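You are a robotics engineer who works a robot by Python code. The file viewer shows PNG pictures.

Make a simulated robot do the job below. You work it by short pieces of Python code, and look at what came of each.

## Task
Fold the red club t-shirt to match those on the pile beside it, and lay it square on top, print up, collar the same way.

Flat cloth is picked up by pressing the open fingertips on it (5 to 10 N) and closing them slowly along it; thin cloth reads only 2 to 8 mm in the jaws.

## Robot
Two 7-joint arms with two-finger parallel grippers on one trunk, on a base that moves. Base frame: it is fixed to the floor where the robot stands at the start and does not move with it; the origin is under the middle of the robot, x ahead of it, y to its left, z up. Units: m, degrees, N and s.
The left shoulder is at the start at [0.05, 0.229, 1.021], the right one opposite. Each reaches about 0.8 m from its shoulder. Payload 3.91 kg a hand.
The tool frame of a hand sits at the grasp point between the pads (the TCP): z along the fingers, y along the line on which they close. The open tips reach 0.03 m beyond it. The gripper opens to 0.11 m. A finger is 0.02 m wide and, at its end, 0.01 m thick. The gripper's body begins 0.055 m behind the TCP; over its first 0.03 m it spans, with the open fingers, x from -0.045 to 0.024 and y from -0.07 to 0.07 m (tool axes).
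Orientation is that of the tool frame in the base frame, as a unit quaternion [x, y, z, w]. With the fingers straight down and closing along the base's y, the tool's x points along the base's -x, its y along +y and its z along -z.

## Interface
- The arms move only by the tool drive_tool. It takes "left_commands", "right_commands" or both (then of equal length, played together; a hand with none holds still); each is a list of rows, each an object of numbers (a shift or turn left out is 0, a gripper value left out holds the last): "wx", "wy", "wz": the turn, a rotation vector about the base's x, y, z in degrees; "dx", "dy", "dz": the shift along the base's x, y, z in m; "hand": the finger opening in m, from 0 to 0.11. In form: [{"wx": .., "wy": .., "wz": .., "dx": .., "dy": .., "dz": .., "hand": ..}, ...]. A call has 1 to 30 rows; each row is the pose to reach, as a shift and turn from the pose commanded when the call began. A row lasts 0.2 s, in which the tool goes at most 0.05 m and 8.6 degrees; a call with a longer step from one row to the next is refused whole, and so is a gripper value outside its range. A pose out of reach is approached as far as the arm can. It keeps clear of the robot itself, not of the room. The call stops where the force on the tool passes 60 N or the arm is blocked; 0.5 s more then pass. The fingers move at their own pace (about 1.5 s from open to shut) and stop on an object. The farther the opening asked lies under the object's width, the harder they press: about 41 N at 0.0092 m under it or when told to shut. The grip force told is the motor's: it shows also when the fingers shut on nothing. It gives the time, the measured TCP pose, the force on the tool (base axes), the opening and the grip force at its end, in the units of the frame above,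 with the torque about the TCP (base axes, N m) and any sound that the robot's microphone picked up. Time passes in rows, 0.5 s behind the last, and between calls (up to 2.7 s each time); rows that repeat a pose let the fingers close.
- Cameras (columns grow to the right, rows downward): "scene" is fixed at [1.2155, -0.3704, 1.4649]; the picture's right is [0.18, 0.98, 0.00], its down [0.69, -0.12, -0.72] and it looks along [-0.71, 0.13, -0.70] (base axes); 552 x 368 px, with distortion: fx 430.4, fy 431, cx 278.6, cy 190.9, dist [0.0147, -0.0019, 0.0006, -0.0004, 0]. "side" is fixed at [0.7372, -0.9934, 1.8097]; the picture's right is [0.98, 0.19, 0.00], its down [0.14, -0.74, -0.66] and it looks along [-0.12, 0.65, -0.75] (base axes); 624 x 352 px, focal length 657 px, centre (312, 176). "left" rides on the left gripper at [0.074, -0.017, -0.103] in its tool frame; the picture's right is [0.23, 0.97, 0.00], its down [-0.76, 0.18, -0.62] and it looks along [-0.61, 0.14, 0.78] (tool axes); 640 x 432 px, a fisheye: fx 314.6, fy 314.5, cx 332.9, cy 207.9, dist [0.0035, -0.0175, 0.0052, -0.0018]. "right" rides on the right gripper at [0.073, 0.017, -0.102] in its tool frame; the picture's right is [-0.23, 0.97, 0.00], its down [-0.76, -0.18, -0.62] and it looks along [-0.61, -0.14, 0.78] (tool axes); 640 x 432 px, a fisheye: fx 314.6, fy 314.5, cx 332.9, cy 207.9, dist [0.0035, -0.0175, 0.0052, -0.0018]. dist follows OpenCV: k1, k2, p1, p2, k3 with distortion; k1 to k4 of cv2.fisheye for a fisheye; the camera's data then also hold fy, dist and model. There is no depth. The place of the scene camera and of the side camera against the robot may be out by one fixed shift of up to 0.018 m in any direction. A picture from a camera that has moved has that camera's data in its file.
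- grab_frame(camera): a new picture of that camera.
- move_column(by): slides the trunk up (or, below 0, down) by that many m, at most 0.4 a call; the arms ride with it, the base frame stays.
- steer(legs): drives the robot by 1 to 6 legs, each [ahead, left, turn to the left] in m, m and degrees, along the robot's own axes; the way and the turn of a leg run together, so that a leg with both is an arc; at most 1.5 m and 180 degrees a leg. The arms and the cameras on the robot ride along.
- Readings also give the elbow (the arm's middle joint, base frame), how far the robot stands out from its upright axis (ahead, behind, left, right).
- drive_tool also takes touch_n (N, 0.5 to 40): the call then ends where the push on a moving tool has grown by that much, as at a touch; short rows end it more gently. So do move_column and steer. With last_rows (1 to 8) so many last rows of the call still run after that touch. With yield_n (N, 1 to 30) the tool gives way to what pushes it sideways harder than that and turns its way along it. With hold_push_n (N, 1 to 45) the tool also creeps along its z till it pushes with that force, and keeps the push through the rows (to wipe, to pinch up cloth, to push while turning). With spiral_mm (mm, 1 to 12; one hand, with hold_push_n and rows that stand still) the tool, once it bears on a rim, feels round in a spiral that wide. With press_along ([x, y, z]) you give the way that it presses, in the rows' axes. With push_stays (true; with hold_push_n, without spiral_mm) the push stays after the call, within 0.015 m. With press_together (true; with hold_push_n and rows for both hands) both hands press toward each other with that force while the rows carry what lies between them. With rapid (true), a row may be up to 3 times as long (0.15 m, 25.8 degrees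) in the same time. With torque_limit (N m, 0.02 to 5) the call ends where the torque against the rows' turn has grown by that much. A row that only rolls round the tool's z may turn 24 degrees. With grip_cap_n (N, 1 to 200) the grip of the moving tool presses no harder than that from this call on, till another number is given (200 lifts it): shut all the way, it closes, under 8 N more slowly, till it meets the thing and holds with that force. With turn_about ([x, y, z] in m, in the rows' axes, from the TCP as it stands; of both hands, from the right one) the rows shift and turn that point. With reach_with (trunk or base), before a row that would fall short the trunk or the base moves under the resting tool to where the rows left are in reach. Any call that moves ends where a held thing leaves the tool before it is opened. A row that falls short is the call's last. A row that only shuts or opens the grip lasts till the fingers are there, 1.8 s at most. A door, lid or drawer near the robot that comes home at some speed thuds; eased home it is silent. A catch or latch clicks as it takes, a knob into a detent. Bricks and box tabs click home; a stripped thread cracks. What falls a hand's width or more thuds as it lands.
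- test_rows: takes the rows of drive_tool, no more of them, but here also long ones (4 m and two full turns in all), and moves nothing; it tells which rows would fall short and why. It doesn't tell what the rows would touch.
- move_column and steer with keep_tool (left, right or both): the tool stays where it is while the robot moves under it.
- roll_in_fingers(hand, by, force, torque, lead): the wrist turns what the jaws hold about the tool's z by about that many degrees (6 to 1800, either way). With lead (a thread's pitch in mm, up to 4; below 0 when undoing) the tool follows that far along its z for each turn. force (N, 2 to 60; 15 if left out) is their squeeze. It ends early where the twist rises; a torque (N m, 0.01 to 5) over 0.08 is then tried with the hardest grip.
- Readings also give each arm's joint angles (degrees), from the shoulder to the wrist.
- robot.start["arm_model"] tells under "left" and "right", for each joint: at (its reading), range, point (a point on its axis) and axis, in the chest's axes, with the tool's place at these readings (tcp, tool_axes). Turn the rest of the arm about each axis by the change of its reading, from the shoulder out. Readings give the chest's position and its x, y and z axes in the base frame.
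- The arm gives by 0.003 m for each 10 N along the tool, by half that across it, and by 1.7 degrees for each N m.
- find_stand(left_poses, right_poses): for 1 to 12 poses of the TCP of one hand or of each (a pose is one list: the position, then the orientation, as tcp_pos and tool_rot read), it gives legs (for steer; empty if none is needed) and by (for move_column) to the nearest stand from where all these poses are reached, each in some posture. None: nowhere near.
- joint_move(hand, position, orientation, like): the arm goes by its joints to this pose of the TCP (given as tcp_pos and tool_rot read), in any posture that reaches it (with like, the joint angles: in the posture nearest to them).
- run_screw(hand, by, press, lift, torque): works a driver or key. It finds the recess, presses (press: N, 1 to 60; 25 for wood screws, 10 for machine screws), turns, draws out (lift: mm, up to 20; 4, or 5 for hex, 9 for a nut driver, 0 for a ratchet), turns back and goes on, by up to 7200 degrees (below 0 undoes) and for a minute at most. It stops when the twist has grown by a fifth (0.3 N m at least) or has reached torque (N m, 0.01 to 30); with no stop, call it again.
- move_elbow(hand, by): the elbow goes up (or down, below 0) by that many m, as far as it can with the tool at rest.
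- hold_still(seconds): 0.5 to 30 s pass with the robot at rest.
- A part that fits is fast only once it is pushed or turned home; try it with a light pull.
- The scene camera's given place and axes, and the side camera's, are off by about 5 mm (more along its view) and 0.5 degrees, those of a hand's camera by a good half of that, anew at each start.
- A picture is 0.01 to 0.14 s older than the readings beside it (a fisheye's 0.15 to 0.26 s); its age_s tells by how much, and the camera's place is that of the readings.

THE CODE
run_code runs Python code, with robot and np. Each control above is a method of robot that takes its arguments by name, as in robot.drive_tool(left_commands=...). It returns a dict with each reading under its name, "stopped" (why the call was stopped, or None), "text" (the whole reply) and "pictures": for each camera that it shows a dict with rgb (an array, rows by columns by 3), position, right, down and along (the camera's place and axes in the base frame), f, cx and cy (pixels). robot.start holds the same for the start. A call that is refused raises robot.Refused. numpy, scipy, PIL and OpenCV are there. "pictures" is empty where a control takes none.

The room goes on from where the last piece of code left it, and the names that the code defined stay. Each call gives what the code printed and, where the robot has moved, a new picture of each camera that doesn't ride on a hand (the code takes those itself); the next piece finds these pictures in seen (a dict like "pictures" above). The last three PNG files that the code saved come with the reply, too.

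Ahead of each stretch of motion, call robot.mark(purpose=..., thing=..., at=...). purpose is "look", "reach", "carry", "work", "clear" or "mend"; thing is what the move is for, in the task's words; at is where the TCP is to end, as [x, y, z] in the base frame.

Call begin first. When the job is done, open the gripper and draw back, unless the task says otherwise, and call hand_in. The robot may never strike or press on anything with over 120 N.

Request:
begin()

```text
The code runs in /workdir/runs/start0.
time: 0.0
left_tcp_pos: [0.4128, -0.0444, 1.066]
left_tool_rot: [-0.001, 1.0, 0.001, -0.003]
left_contact_force: [0.0, 0.0, 0.0]
left_torque: [0.0, 0.0, 0.0]
left_opening: 0.11
left_finger_force: 0.2
left_joint angles: [127.9, 3.6, -97.2, 73.7, 127.8, -96.7, 70.0]
left_elbow: [0.2971, 0.2291, 1.21]
right_tcp_pos: [0.3127, -0.3427, 1.0438]
right_tool_rot: [0.003, 1.0, -0.003, 0.0]
right_contact_force: [0.0, 0.0, 0.0]
right_torque: [0.0, 0.0, 0.0]
right_opening: 0.11
right_finger_force: 0.1
right_joint angles: [4.3, 120.9, 21.1, 116.2, 128.8, -96.7, 33.5]
right_elbow: [0.0561, -0.4911, 1.1868]
trunk travel left (down, up): [-0.241, 0.262]
robot x, y, heading: [-0.0004, -0.0003, 0.2]
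stands out: [0.46, 0.3, 0.3, 0.56]
chest position: [-0.0, -0.0002, 1.021]
chest axes: [[1.0, 0.0, 0.0], [0.0, 1.0, 0.0], [0.0, 0.0, 1.0]]
at 0 s; pictures: scene, side
```

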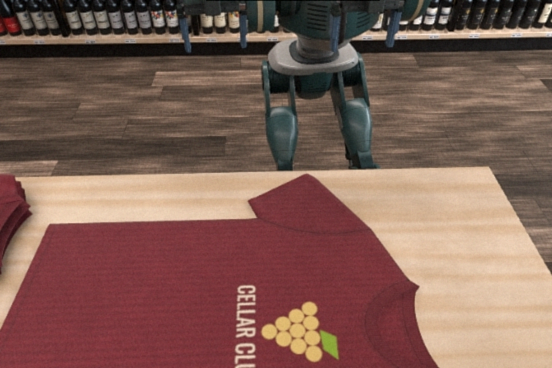

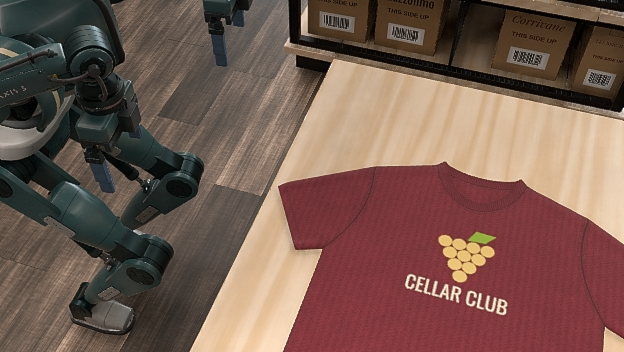

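```python
import numpy as np, cv2, json
from PIL import Image
print(robot.start.keys())
for k,v in robot.start.items():
    if k not in ('pictures','text','arm_model'): print(k,v)
print(robot.start['arm_model'])
P={}
for c in ['scene','side','left','right']:
    r=robot.grab_frame(camera=c)
    p=r['pictures'][c]; P[c]=p
    print(c,{k:v for k,v in p.items() if k!='rgb'})
def save(img,name,s=1):
    im=Image.fromarray(np.asarray(img).astype(np.uint8))
    if s!=1: im=im.resize((int(im.width*s),int(im.height*s)),Image.LANCZOS)
    im.save(name)
save(P['scene']['rgb'],'scene.png',2)
save(P['left']['rgb'],'left.png',2)
save(P['right']['rgb'],'right.png',2)
```

```text
dict_keys(['stopped', 'text', 'time', 'left_tcp_pos', 'left_tool_rot', 'left_contact_force', 'left_torque', 'left_opening', 'left_finger_force', 'left_joint angles', 'left_elbow', 'right_tcp_pos', 'right_tool_rot', 'right_contact_force', 'right_torque', 'right_opening', 'right_finger_force', 'right_joint angles', 'right_elbow', 'trunk travel left (down, up)', 'robot x, y, heading', 'stands out', 'chest position', 'chest axes', 'pictures', 'arm_model'])
stopped None
time 0.0
left_tcp_pos [0.4128, -0.0444, 1.066]
left_tool_rot [-0.001, 1.0, 0.001, -0.003]
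left_contact_force [0.0, 0.0, 0.0]
left_torque [0.0, 0.0, 0.0]
left_opening 0.11
left_finger_force 0.2
left_joint angles [127.9, 3.6, -97.2, 73.7, 127.8, -96.7, 70.0]
left_elbow [0.2971, 0.2291, 1.21]
right_tcp_pos [0.3127, -0.3427, 1.0438]
right_tool_rot [0.003, 1.0, -0.003, 0.0]
right_contact_force [0.0, 0.0, 0.0]
right_torque [0.0, 0.0, 0.0]
right_opening 0.11
right_finger_force 0.1
right_joint angles [4.3, 120.9, 21.1, 116.2, 128.8, -96.7, 33.5]
right_elbow [0.0561, -0.4911, 1.1868]
trunk travel left (down, up) [-0.241, 0.262]
robot x, y, heading [-0.0004, -0.0003, 0.2]
stands out [0.46, 0.3, 0.3, 0.56]
chest position [-0.0, -0.0002, 1.021]
chest axes [[1.0, 0.0, 0.0], [0.0, 1.0, 0.0], [0.0, 0.0, 1.0]]
{'left': {'at': [127.86, 3.59, -97.16, 73.72, 127.76, -96.7, 70.01], 'range': [[-66.0, 170.0], [-23.0, 147.0], [-147.0, 147.0], [2.0, 144.0], [-164.0, 164.0], [-115.0, 115.0], [-172.0, 172.0]], 'point': [[0.05, 0.1646, 0.0], [0.05, 0.229, 0.0], [0.1233, 0.2348, 0.057], [0.2968, 0.2286, 0.1887], [0.344, 0.1458, 0.2117], [0.4136, -0.0446, 0.2349], [0.4133, -0.0445, 0.1799]], 'axis': [[0.0, -1.0, 0.0], [-0.6138, 0.0, 0.7895], [-0.7879, -0.0626, -0.6126], [0.6028, 0.1245, -0.7881], [-0.3414, 0.933, -0.1138], [-0.9393, -0.3432, 0.0044], [0.0051, -0.0012, 1.0]], 'slides': [False, False, False, False, False, False, False], 'tcp': [0.4126, -0.0443, 0.0449], 'tool_axes': [[-1.0, -0.0014, 0.0051], [-0.0014, 1.0, 0.0012], [-0.0051, 0.0012, -1.0]]}, 'right': {'at': [4.3, 120.93, 21.08, 116.17, 128.85, -96.71, 33.5], 'range': [[-66.0, 170.0], [-23.0, 147.0], [-147.0, 147.0], [2.0, 144.0], [-164.0, 164.0], [-115.0, 115.0], [-172.0, 172.0]], 'point': [[0.05, -0.1646, 0.0], [0.05, -0.229, 0.0], [0.0464, -0.3088, 0.0477], [0.0562, -0.4912, 0.1665], [0.1433, -0.4527, 0.1898], [0.3129, -0.3417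, 0.2129], [0.3128, -0.342, 0.1579]], 'axis': [[0.0, -1.0, 0.0], [-0.9972, 0.0, -0.075], [-0.0386, -0.8578, 0.5126], [-0.4187, 0.4797, 0.7711], [0.8313, 0.5443, 0.1129], [0.5473, -0.8369, 0.0044], [-0.0009, -0.0058, -1.0]], 'slides': [False, False, False, False, False, False, False], 'tcp': [0.3127, -0.3428, 0.0229], 'tool_axes': [[-1.0, 0.0055, 0.0009], [0.0055, 1.0, -0.0058], [-0.0009, -0.0058, -1.0]]}}
scene {'position': array([ 1.2155, -0.3704,  1.4649]), 'right': array([0.1793, 0.9838, 0.    ]), 'down': array([ 0.6861, -0.125 , -0.7167]), 'along': array([-0.7051,  0.1285, -0.6974]), 'f': 430.4, 'cx': 278.6, 'cy': 190.9, 'fy': 431.0, 'dist': array([ 0.0147, -0.0019,  0.0006, -0.0004,  0.    ]), 'model': 'radial', 'age_s': 0.032}
side {'position': array([ 0.7372, -0.9934,  1.8097]), 'right': array([0.9825, 0.1863, 0.    ]), 'down': array([ 0.1404, -0.7405, -0.6573]), 'along': array([-0.1224,  0.6458, -0.7536]), 'f': 656.8, 'cx': 312.0, 'cy': 176.0, 'age_s': 0.046}
left {'position': array([ 0.3405, -0.0621,  1.1691]), 'right': array([-0.2281,  0.9736,  0.0034]), 'down': array([0.764 , 0.1768, 0.6205]), 'along': array([ 0.6035,  0.1441, -0.7842]), 'f': 314.6, 'cx': 332.9, 'cy': 207.9, 'fy': 314.5, 'dist': array([ 0.0035, -0.0175,  0.0052, -0.0018]), 'model': 'fisheye', 'age_s': 0.196}
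right {'position': array([ 0.2391, -0.3228,  1.1458]), 'right': array([ 0.233 ,  0.9725, -0.0042]), 'down': array([ 0.7604, -0.1795,  0.6242]), 'along': array([ 0.6062, -0.1486, -0.7813]), 'f': 314.6, 'cx': 332.9, 'cy': 207.9, 'fy': 314.5, 'dist': array([ 0.0035, -0.0175,  0.0052, -0.0018]), 'model': 'fisheye', 'age_s': 0.179}
at 0 s; pictures: scene.png, left.png, right.png
```

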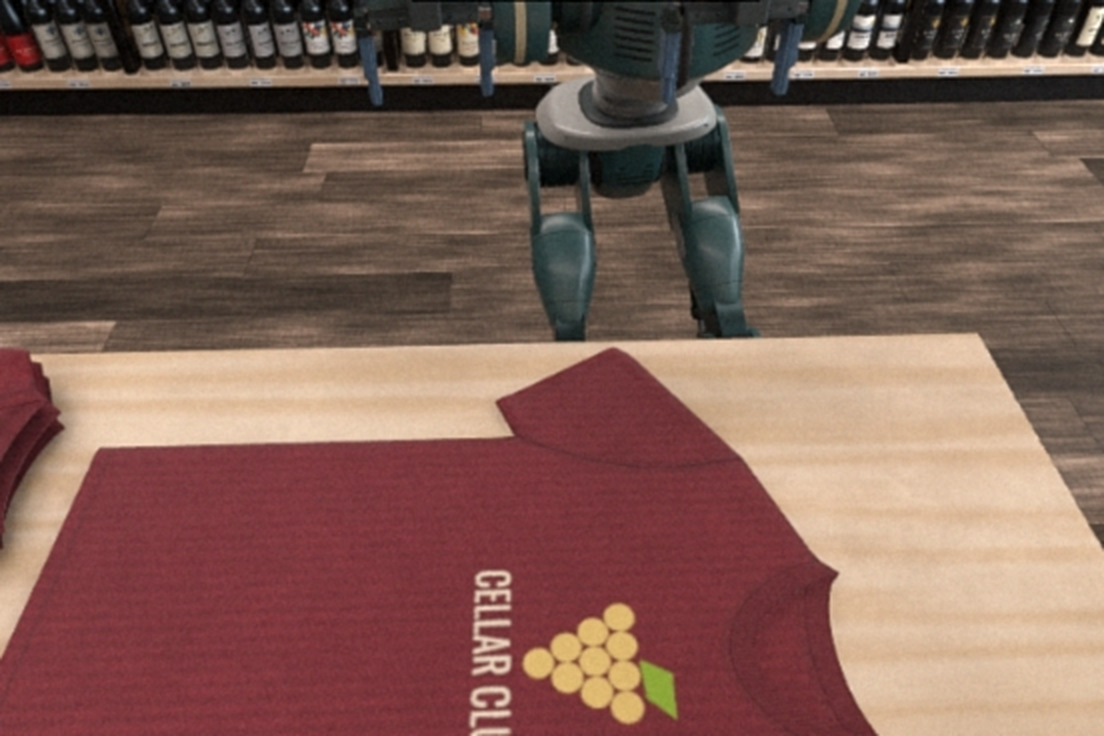

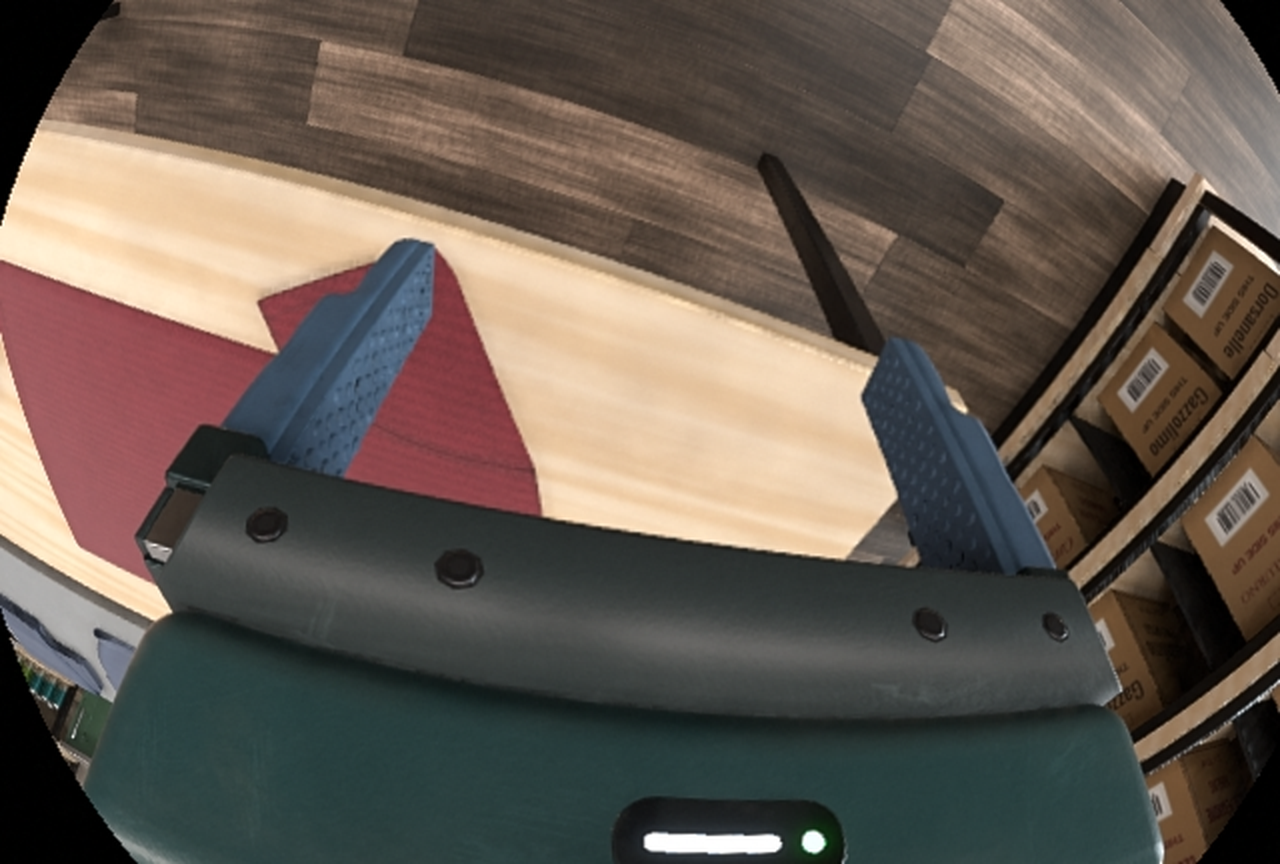

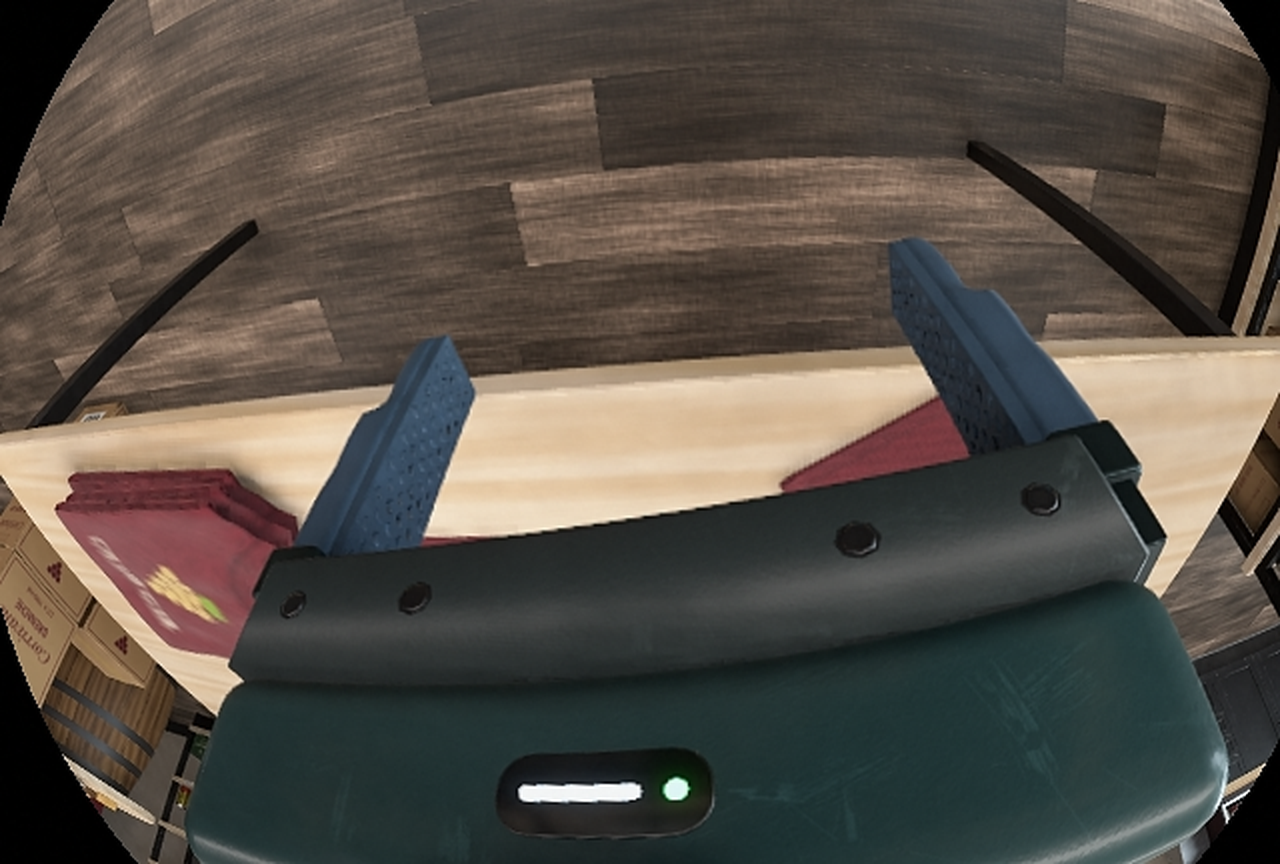

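```python
from scipy.spatial.transform import Rotation as Rot
def camR(p): return np.stack([p['right'],p['down'],p['along']])
def proj(p,X):
    X=np.atleast_2d(np.asarray(X,float)); c=(X-p['position'])@camR(p).T
    fx=p['f']; fy=p.get('fy',fx); m=p.get('model')
    if m=='fisheye':
        r=np.hypot(c[:,0],c[:,1]); th=np.arctan2(r,c[:,2]); k=p['dist']
        td=th*(1+k[0]*th**2+k[1]*th**4+k[2]*th**6+k[3]*th**8)
        s=td/np.maximum(r,1e-9); x=c[:,0]*s; y=c[:,1]*s
        bad=th>1.35
    else:
        x=c[:,0]/c[:,2]; y=c[:,1]/c[:,2]; bad=c[:,2]<=0
        if m=='radial':
            k1,k2,p1,p2,k3=p['dist']; r2=x*x+y*y; d=1+k1*r2+k2*r2**2+k3*r2**3
            bad|=r2>2
            x,y=x*d+2*p1*x*y+p2*(r2+2*x*x), y*d+p1*(r2+2*y*y)+2*p2*x*y
    uv=np.stack([fx*x+p['cx'],fy*y+p['cy']],1); uv[bad]=-1e4
    return uv
def ray(p,u,v):
    fx=p['f']; fy=p.get('fy',fx); m=p.get('model')
    x=(u-p['cx'])/fx; y=(v-p['cy'])/fy
    if m=='fisheye':
        td=np.hypot(x,y); th=td; k=p['dist']
        for _ in range(30): th=td/(1+k[0]*th**2+k[1]*th**4+k[2]*th**6+k[3]*th**8)
        d=np.array([np.sin(th)*x/td,np.sin(th)*y/td,np.cos(th)])
    else:
        if m=='radial':
            q=cv2.undistortPoints(np.array([[[x,y]]],float),np.eye(3),np.array(p['dist']))[0,0]; x,y=q
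        d=np.array([x,y,1.]); d/=np.linalg.norm(d)
    return d@camR(p)
def onz(p,u,v,z):
    d=ray(p,u,v); return p['position']+d*(z-p['position'][2])/d[2]
def tri(obs):
    A=np.zeros((3,3)); b=np.zeros(3)
    for p,u,v in obs:
        d=ray(p,u,v); M=np.eye(3)-np.outer(d,d); A+=M; b+=M@p['position']
    X=np.linalg.solve(A,b)
    return X.round(4),[np.round(proj(p,X)[0]-[u,v],1) for p,u,v in obs]
def ortho(p,z,xr=(0.3,1.3),yr=(-1.2,0.5),res=0.0015,grid=True):
    # picture up = +x, picture right = -y
    xs=np.arange(xr[1],xr[0],-res); ys=np.arange(yr[1],yr[0],-res)
    Y,X=np.meshgrid(ys,xs); W=np.stack([X.ravel(),Y.ravel(),np.full(X.size,z)],1)
    uv=proj(p,W).reshape(len(xs),len(ys),2).astype(np.float32)
    im=cv2.remap(np.ascontiguousarray(p['rgb']).astype(np.uint8),uv[...,0],uv[...,1],cv2.INTER_CUBIC)
    if grid:
        ov=im.copy()
        for x in np.arange(np.ceil(xr[0]*10)/10,xr[1],0.1):
            r=int(round((xr[1]-x)/res)); cv2.line(ov,(0,r),(im.shape[1],r),(0,255,255),1)
        for y in np.arange(np.ceil(yr[0]*10)/10,yr[1],0.1):
            c=int(round((yr[1]-y)/res)); cv2.line(ov,(c,0),(c,im.shape[0]),(0,255,255),1)
        im=cv2.addWeighted(im,0.7,ov,0.3,0)
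        for x in np.arange(np.ceil(xr[0]*10)/10,xr[1],0.1):
            r=int(round((xr[1]-x)/res)); cv2.putText(im,'%.1f'%x,(2,r-2),0,0.45,(0,255,255),1)
        for y in np.arange(np.ceil(yr[0]*10)/10,yr[1],0.1):
            c=int(round((yr[1]-y)/res)); cv2.putText(im,'%.1f'%y,(c+2,12),0,0.45,(0,255,255),1)
    return im
S,D,L,R_=P['scene'],P['side'],P['left'],P['right']
print(tri([(S,306.5,174),(D,278.5,186)]))
print(tri([(S,248.5,201),(D,296,249),(L,129,150),(R_,390,244)]))
print(tri([(S,418.5,286),(D,444,161.5)]))
print(tri([(S,269,331.5),(D,460,276)]))
print(tri([(S,489,167),(D,334,59)]))
save(D['rgb'],'side.png',2)
```

```text
(array([ 0.5152, -0.1787,  0.8143]), [array([-0., -0.]), array([ 0., -0.])])
(array([ 0.5794, -0.3172,  0.8134]), [array([0.9, 1.2]), array([ 0.2, -1.2]), array([-3.4,  1.1]), array([ 0.3, -2.6])])
(array([ 0.8349, -0.0477,  0.8096]), [array([ 0.2, -0.4]), array([0.2, 0.3])])
(array([ 0.8772, -0.3245,  0.8167]), [array([-0., -0.]), array([ 0., -0.])])
(array([0.5558, 0.2481, 0.8025]), [array([-0.2,  0.2]), array([ 0. , -0.3])])
at 0 s; pictures: side.png
```

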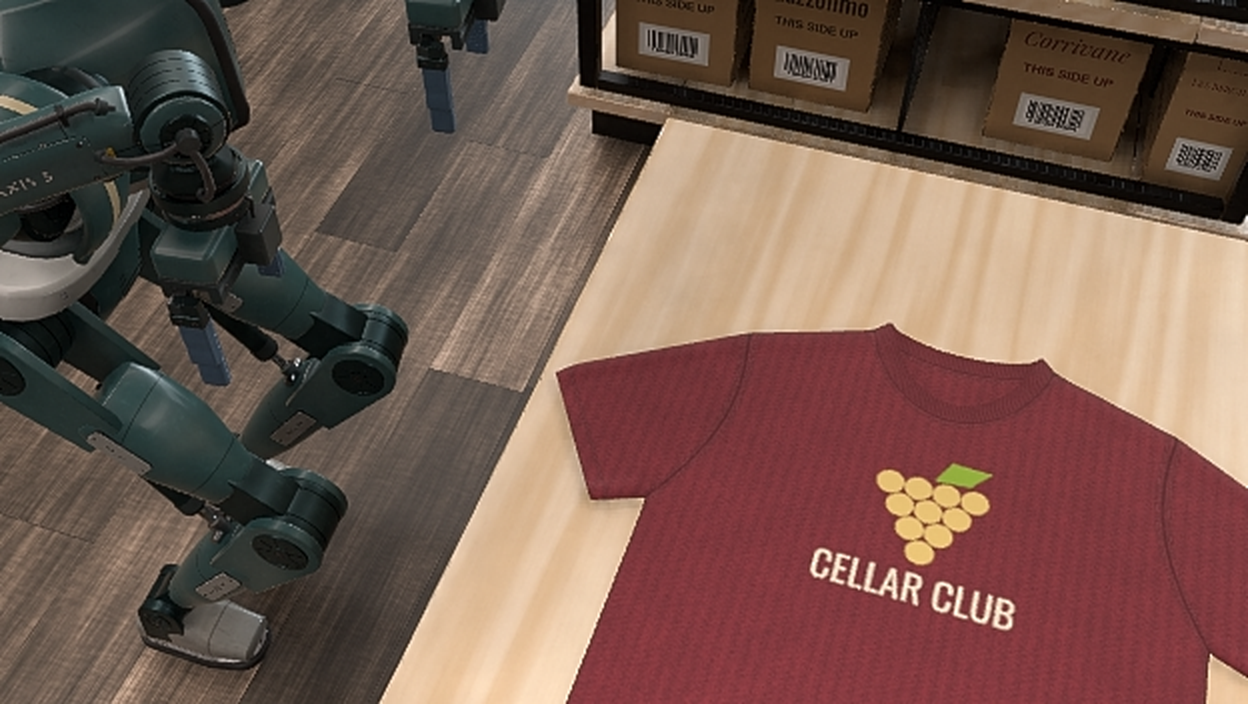

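```python
a=ortho(S,0.81,(0.2,1.4),(-1.4,0.4),0.0015); b=ortho(D,0.81,(0.2,1.4),(-1.4,0.4),0.0015)
m=(a.astype(int).sum(2)<160)&0
save(a,'o1.png'); save(b,'o2.png'); save(ortho(R_,0.85,(0.2,1.4),(-1.4,0.4),0.0015),'o3.png')
```

```text
at 0 s; pictures: o1.png, o2.png, o3.png
```

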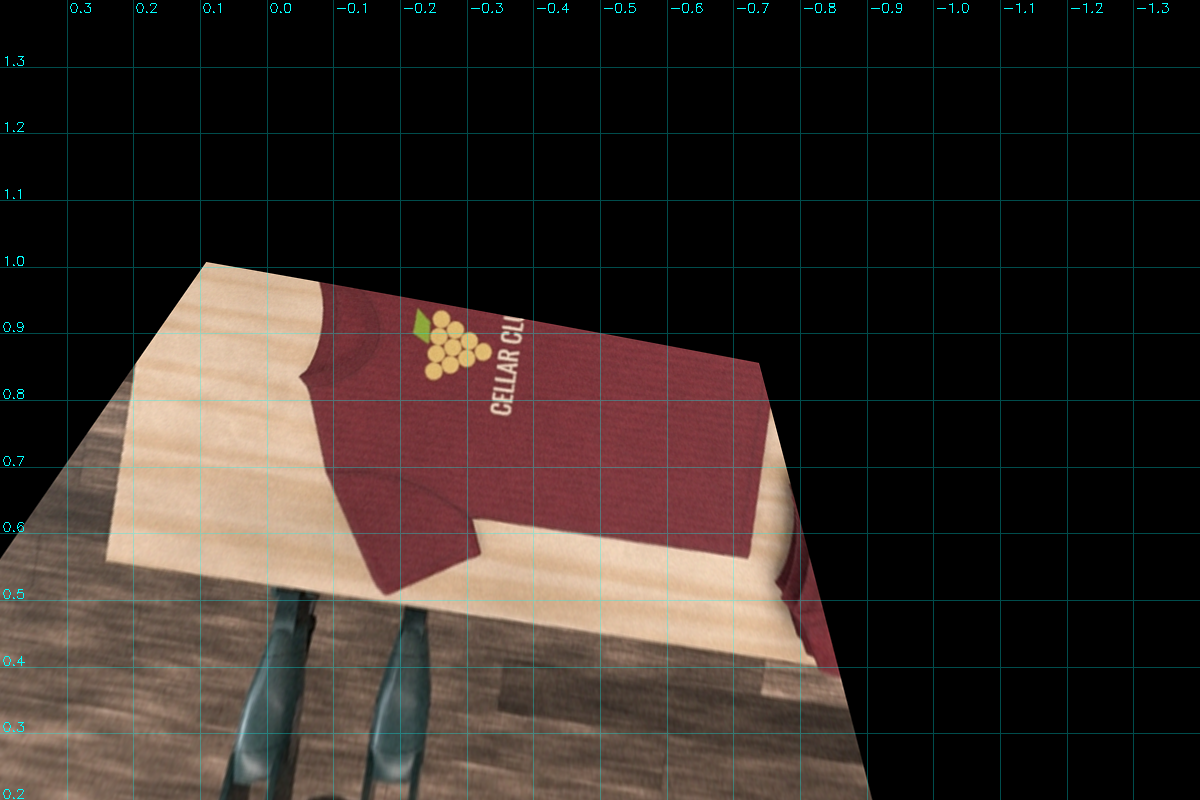

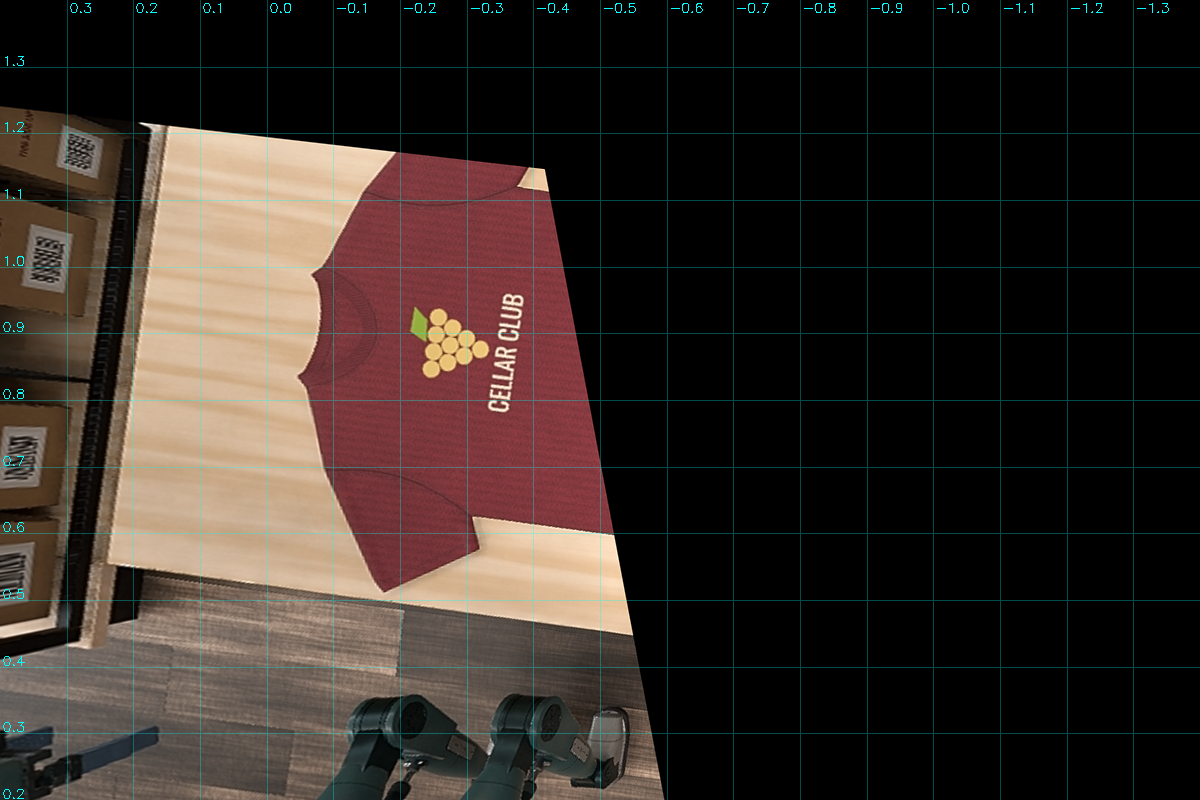

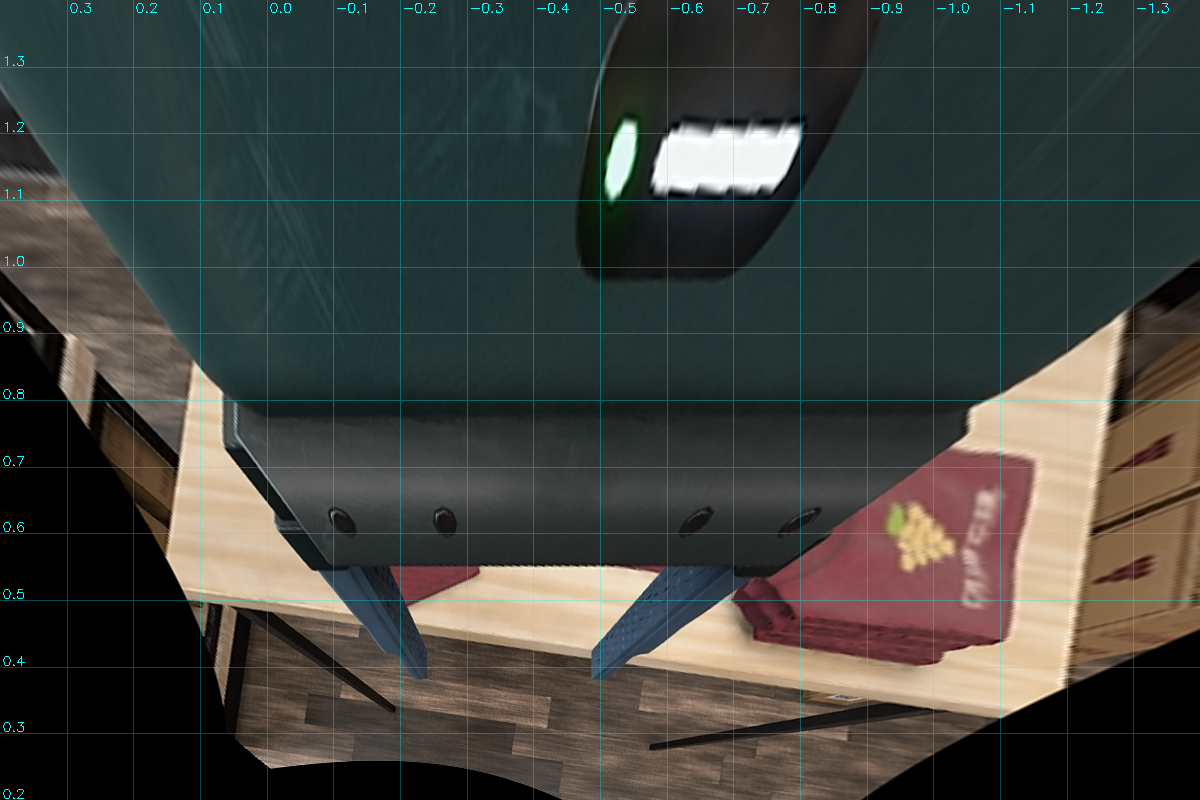

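```python
def avg(c,n=6):
    ps=[robot.grab_frame(camera=c)['pictures'][c] for _ in range(n)]
    p=dict(ps[-1]); p['rgb']=np.mean([q['rgb'].astype(float) for q in ps],0).round().astype(np.uint8); return p
S=avg('scene'); D=avg('side'); R0=avg('right'); L0=avg('left')
def crop(p,u0,v0,u1,v1,s,name,step=10):
    im=cv2.resize(np.ascontiguousarray(p['rgb'][v0:v1,u0:u1]),None,fx=s,fy=s,interpolation=cv2.INTER_CUBIC)
    for u in range((u0//step+1)*step,u1,step):
        x=int((u-u0+.5)*s); cv2.line(im,(x,0),(x,6),(0,255,255),1)
        if u%(2*step)==0: cv2.putText(im,str(u),(x-12,18),0,0.4,(0,255,255),1)
    for v in range((v0//step+1)*step,v1,step):
        y=int((v-v0+.5)*s); cv2.line(im,(0,y),(6,y),(0,255,255),1)
        if v%(2*step)==0: cv2.putText(im,str(v),(8,y+4),0,0.4,(0,255,255),1)
    save(im,name)
crop(R0,10,215,180,345,7,'c1.png'); crop(S,0,160,120,340,5,'c2.png'); crop(D,260,140,560,290,4,'c3.png')
for n,(u,v) in dict(tc=(489,167),te=(35,176.5),hem=(49.5,224),hem2=(1,329),pit=(256.5,218),s1=(248.5,201),s2=(306.5,174),sh=(369.5,227.5),col=(418.5,286)).items(): print('S',n,onz(S,u,v,0.81).round(3))
for n,(u,v) in dict(tc=(334,59),te=(191,351),pit=(322,249),s1=(296,249),s2=(278.5,186),sh=(375,166.5),col=(444,161.5),col2=(521.5,179),sh2=(587.5,218),pit2=(605,326),grape=(460,276)).items(): print('D',n,onz(D,u,v,0.81).round(3))
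```

```text
S tc [0.563 0.242 0.81 ]
S te [ 0.409 -0.78   0.81 ]
S hem [ 0.564 -0.721  0.81 ]
S hem2 [ 0.789 -0.753  0.81 ]
S pit [ 0.623 -0.309  0.81 ]
S s1 [ 0.572 -0.318  0.81 ]
S s2 [ 0.511 -0.177  0.81 ]
S sh [ 0.689 -0.089  0.81 ]
S col [ 0.836 -0.049  0.81 ]
D tc [0.557 0.238 0.81 ]
D te [ 0.451 -0.548  0.81 ]
D pit [ 0.626 -0.309  0.81 ]
D s1 [ 0.579 -0.317  0.81 ]
D s2 [ 0.514 -0.175  0.81 ]
D sh [ 0.697 -0.087  0.81 ]
D col [ 0.835 -0.047  0.81 ]
D col2 [ 0.99  -0.066  0.81 ]
D sh2 [ 1.113 -0.143  0.81 ]
D pit2 [ 1.122 -0.374  0.81 ]
D grape [ 0.878 -0.32   0.81 ]
at 0 s; pictures: c1.png, c2.png, c3.png
```

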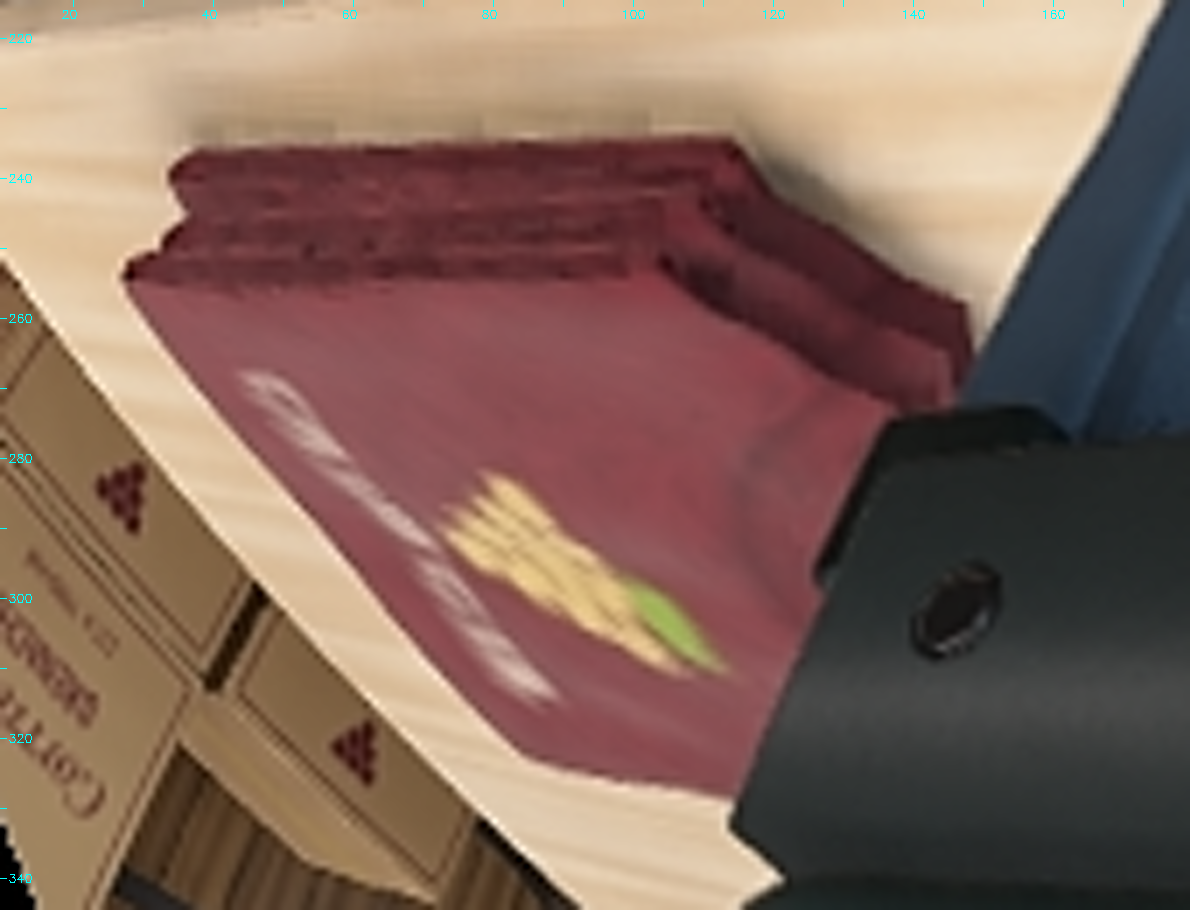

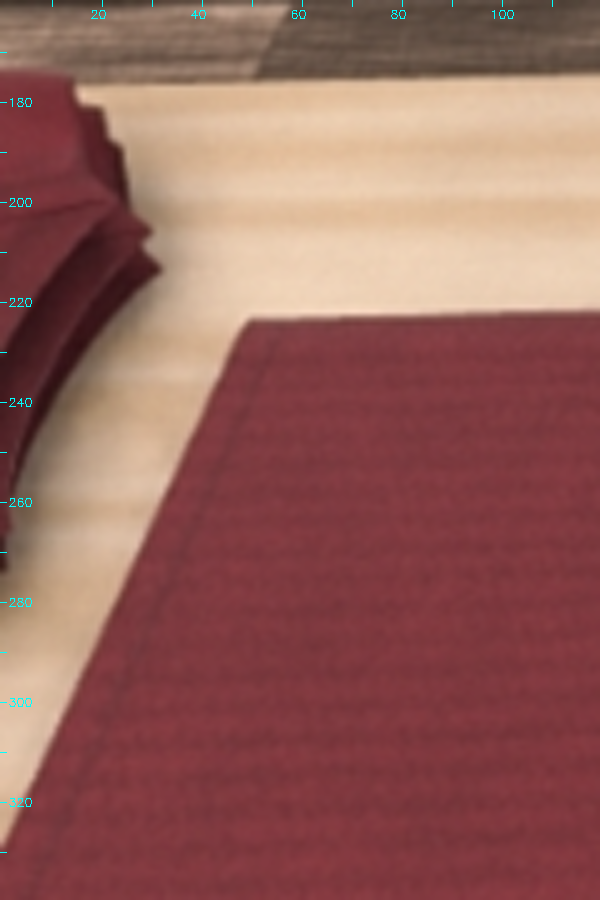

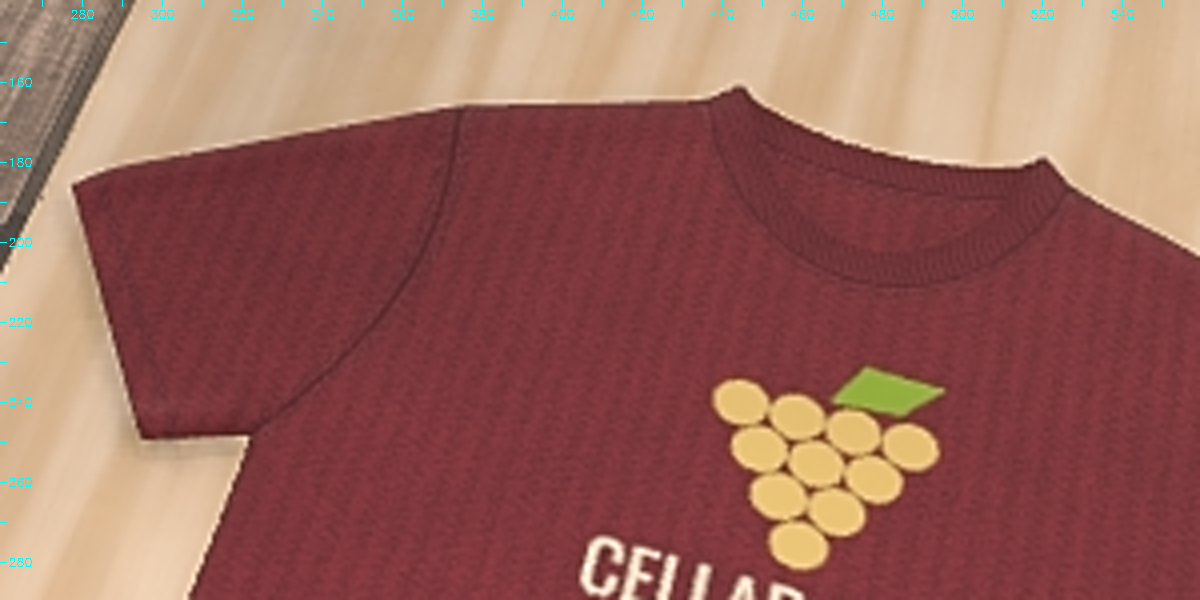

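```python
from scipy.optimize import least_squares
AM=robot.start['arm_model']
TH=np.radians(-8.0)
RT=Rot.from_rotvec([0,0,TH]).as_matrix()   # table axes (a: across, b: along to the collar) in base frame
def T2B(p): return RT@np.asarray(p,float)
def B2T(p): return RT.T@np.asarray(p,float)
R_DOWN=np.diag([-1.,1,-1])
def fk(h,q):
    m=AM[h]; Rm=np.eye(3); t=np.zeros(3); pts=[]
    for i in range(7):
        p=np.array(m['point'][i]); ax=np.array(m['axis'][i]); ax=ax/np.linalg.norm(ax)
        pts.append(Rm@p+t)
        Ri=Rot.from_rotvec(ax*np.radians(q[i]-m['at'][i])).as_matrix()
        t=Rm@(p-Ri@p)+t; Rm=Rm@Ri
    return Rm@np.array(m['tcp'])+t, Rm@np.array(m['tool_axes']).T, pts
def ik(h,p,Rm,q0,w=0.002):
    rg=np.array(AM[h]['range']); q0=np.clip(q0,rg[:,0]+3.1,rg[:,1]-3.1)
    def f(q):
        P_,R2,_=fk(h,q)
        return np.r_[(P_-p)*100,Rot.from_matrix(R2@Rm.T).as_rotvec()*20,(q-q0)*w]
    s=least_squares(f,q0,bounds=(rg[:,0]+3,rg[:,1]-3)); e=f(s.x)
    return s.x,np.linalg.norm(e[:3])/100,np.degrees(np.linalg.norm(e[3:6])/20)
def Rtool(yaw=0,tilt_a=0,tilt_b=0):
    # in table axes; tilt_a>0: fingers point toward +a ; tilt_b>0: fingers point toward +b
    return Rot.from_rotvec([np.radians(tilt_b),0,0]).as_matrix()@Rot.from_rotvec([0,-np.radians(tilt_a),0]).as_matrix()@Rot.from_rotvec([0,0,np.radians(yaw)]).as_matrix()@R_DOWN
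for zc in (1.021,1.2):
  for h,yaw,b in (('left',-90,0.32),('right',90,-0.32)):
    q=np.array(AM[h]['at']); print(zc,h)
    for a,z,t,y in [(0.72,0.98,0,0),(0.773,0.92,0,yaw/2),(0.773,0.84,0,yaw),(0.77,1.1,20,yaw),(0.68,1.40,35,yaw),(0.88,1.12,35,yaw),(0.60,0.85,35,yaw)]:
        q,e,er=ik(h,np.array([a-0.22,b,z-zc]),Rtool(y,t),q)
        print('  ',a,z,t,q.round(0),round(e,3),round(er,1),'elbow',(fk(h,q)[2][3]+[0.22,0,zc]).round(2))
print(tri([(S,313,75),(D,66,150)]))
print([B2T(onz(R0,u,v,0.87)).round(3) for u,v in [(27,254),(104,254),(84,323),(45,268),(89,314)]])
```

```text
1.021 left
   0.72 0.98 0 [ 122.   50. -111.   83.  109.  -97.   31.] 0.0 0.0 elbow [0.45 0.45 1.13]
   0.773 0.92 0 [ 111.   44. -110.   71.  106.  -91.  -20.] 0.0 0.0 elbow [0.49 0.43 1.1 ]
   0.773 0.84 0 [ 103.   45. -110.   74.  102.  -82.  -63.] 0.0 0.0 elbow [0.5  0.44 1.07]
   0.77 1.1 20 [ 127.   46. -101.   73.  101.  -95.  -63.] 0.0 0.0 elbow [0.46 0.44 1.16]
   0.68 1.4 35 [ 153.   12. -126.    8.  123. -112.  -96.] 0.005 1.3 elbow [0.42 0.28 1.29]
   0.88 1.12 35 [ 133.   29. -130.   50.  120.  -68.  -77.] 0.0 0.0 elbow [0.48 0.37 1.2 ]
   0.6 0.85 35 [ 130.   91. -133.  141.   58.  -67.  -33.] 0.001 0.3 elbow [0.29 0.54 1.02]
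1.021 right
   0.72 0.98 0 [-37. 142.  32.  83. 132. -80.  20.] 0.0 0.0 elbow [ 0.44 -0.41  1.21]
   0.773 0.92 0 [-54. 144.  41.  71. 126. -78. -26.] 0.0 0.0 elbow [ 0.49 -0.4   1.16]
   0.773 0.84 0 [-63. 142.  43.  74. 120. -70. -68.] 0.0 0.0 elbow [ 0.5  -0.41  1.12]
   0.77 1.1 20 [-37. 140.  50.  73. 119. -82. -68.] 0.0 0.0 elbow [ 0.43 -0.42  1.21]
   0.68 1.4 35 [ -28.  144.   90.   52.   97. -107.  -73.] 0.032 8.4 elbow [ 0.39 -0.39  1.25]
   0.88 1.12 35 [-63. 144.  90.  54.  88. -81. -72.] 0.004 1.1 elbow [ 0.5  -0.39  1.14]
   0.6 0.85 35 [-63.  89.  59. 141.  58. -67. -33.] 0.001 0.3 elbow [ 0.29 -0.54  1.02]
1.2 left
   0.72 0.98 0 [ 107.   52. -121.   90.  101.  -73.   33.] 0.0 0.0 elbow [0.47 0.46 1.25]
   0.773 0.92 0 [  95.   42. -117.   71.  102.  -69.  -19.] 0.0 0.0 elbow [0.51 0.42 1.21]
   0.773 0.84 0 [  85.   39. -116.   64.  100.  -62.  -66.] 0.0 0.0 elbow [0.52 0.41 1.17]
   0.77 1.1 20 [ 113.   56. -108.   92.   91.  -75.  -54.] 0.0 0.0 elbow [0.45 0.47 1.27]
   0.68 1.4 35 [ 143.   53.  -94.   86.  100. -101.  -57.] 0.0 0.0 elbow [0.39 0.46 1.36]
   0.88 1.12 35 [ 107.   45. -105.   73.   85.  -60.  -59.] 0.0 0.0 elbow [0.49 0.44 1.26]
   0.6 0.85 35 [  73.   78. -117.  127.   16.  -48.   -6.] 0.0 0.0 elbow [0.35 0.53 1.17]
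1.2 right
   0.72 0.98 0 [-55. 141.  29.  90. 122. -57.  26.] 0.0 0.0 elbow [ 0.48 -0.42  1.33]
   0.773 0.92 0 [-63. 144.  27.  82. 125. -47. -23.] 0.024 5.0 elbow [ 0.51 -0.4   1.3 ]
   0.773 0.84 0 [-63. 144.  18.  90. 123. -30. -66.] 0.067 9.9 elbow [ 0.51 -0.41  1.3 ]
   0.77 1.1 20 [-37. 144.  22.  92. 124. -47. -64.] 0.0 0.0 elbow [ 0.44 -0.41  1.39]
   0.68 1.4 35 [ -4. 142.  29.  86. 132. -75. -69.] 0.0 0.0 elbow [ 0.3  -0.41  1.45]
   0.88 1.12 35 [-54. 144.  39.  73. 110. -43. -62.] 0.0 0.0 elbow [ 0.49 -0.4   1.34]
   0.6 0.85 35 [-63. 139.   0. 127.  -7. -43.  54.] 0.003 0.5 elbow [ 0.49 -0.43  1.29]
(array([-0.027 , -0.0481,  0.7216]), [array([-6.1,  7.8]), array([ -1.7, -13.7])])
[array([ 0.567, -0.981,  0.87 ]), array([ 0.563, -0.691,  0.87 ]), array([ 0.825, -0.994,  0.87 ]), array([ 0.609, -0.941,  0.87 ]), array([ 0.771, -0.92 ,  0.87 ])]
at 0 s; pictures: none, as the robot has not moved
```

```python
last={}
def show(r,keys=('stopped','time','left_tcp_pos','left_tool_rot','left_contact_force','left_opening','left_finger_force','left_joint angles','right_tcp_pos','right_tool_rot','right_contact_force','right_opening','right_finger_force','right_joint angles','robot x, y, heading','chest position','stands out')):
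    global last; last=r
    for k in keys:
        if k in r: print(k,r[k])
    for h in ('left','right'): print(h,'T',B2T(r[h+'_tcp_pos']).round(4))
    extra=[l for l in r['text'].split('\n') if not any(l.startswith(k) for k in robot.start.keys())]
    print(extra)
robot.mark(purpose="reach",thing="red club t-shirt",at=T2B([0.773,0.03,0.84]).tolist())
r=robot.move_column(by=0.15); print(r['stopped'])
R1=avg('right',4); L1=avg('left',4)
r=robot.steer(legs=[[0.199,-0.305,-8.2]]); show(r)
R2=avg('right'); L2=avg('left')
save(R2['rgb'],'right.png',2); save(L2['rgb'],'left.png',2)
```

```text
None
stopped None
time 5.8
left_tcp_pos [0.5771, -0.4178, 1.2161]
left_tool_rot [0.072, 0.997, 0.001, -0.003]
left_contact_force [-0.2, 0.1, 0.3]
left_opening 0.11
left_finger_force 0.1
left_joint angles [127.9, 3.6, -97.2, 73.7, 127.8, -96.7, 70.0]
right_tcp_pos [0.4351, -0.6985, 1.1944]
right_tool_rot [0.076, 0.997, -0.003, 0.0]
right_contact_force [0.1, 0.0, 0.1]
right_opening 0.11
right_finger_force 0.0
right_joint angles [4.3, 121.0, 21.2, 116.1, 128.9, -96.8, 33.5]
robot x, y, heading [0.1778, -0.3146, -8.3]
chest position [0.1754, -0.3136, 1.1705]
stands out [0.46, 0.3, 0.3, 0.56]
left T [ 0.6296 -0.3334  1.2161]
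right T [ 0.5281 -0.6311  1.1944]
[]
at 6 s; pictures: scene, side, right.png, left.png
```

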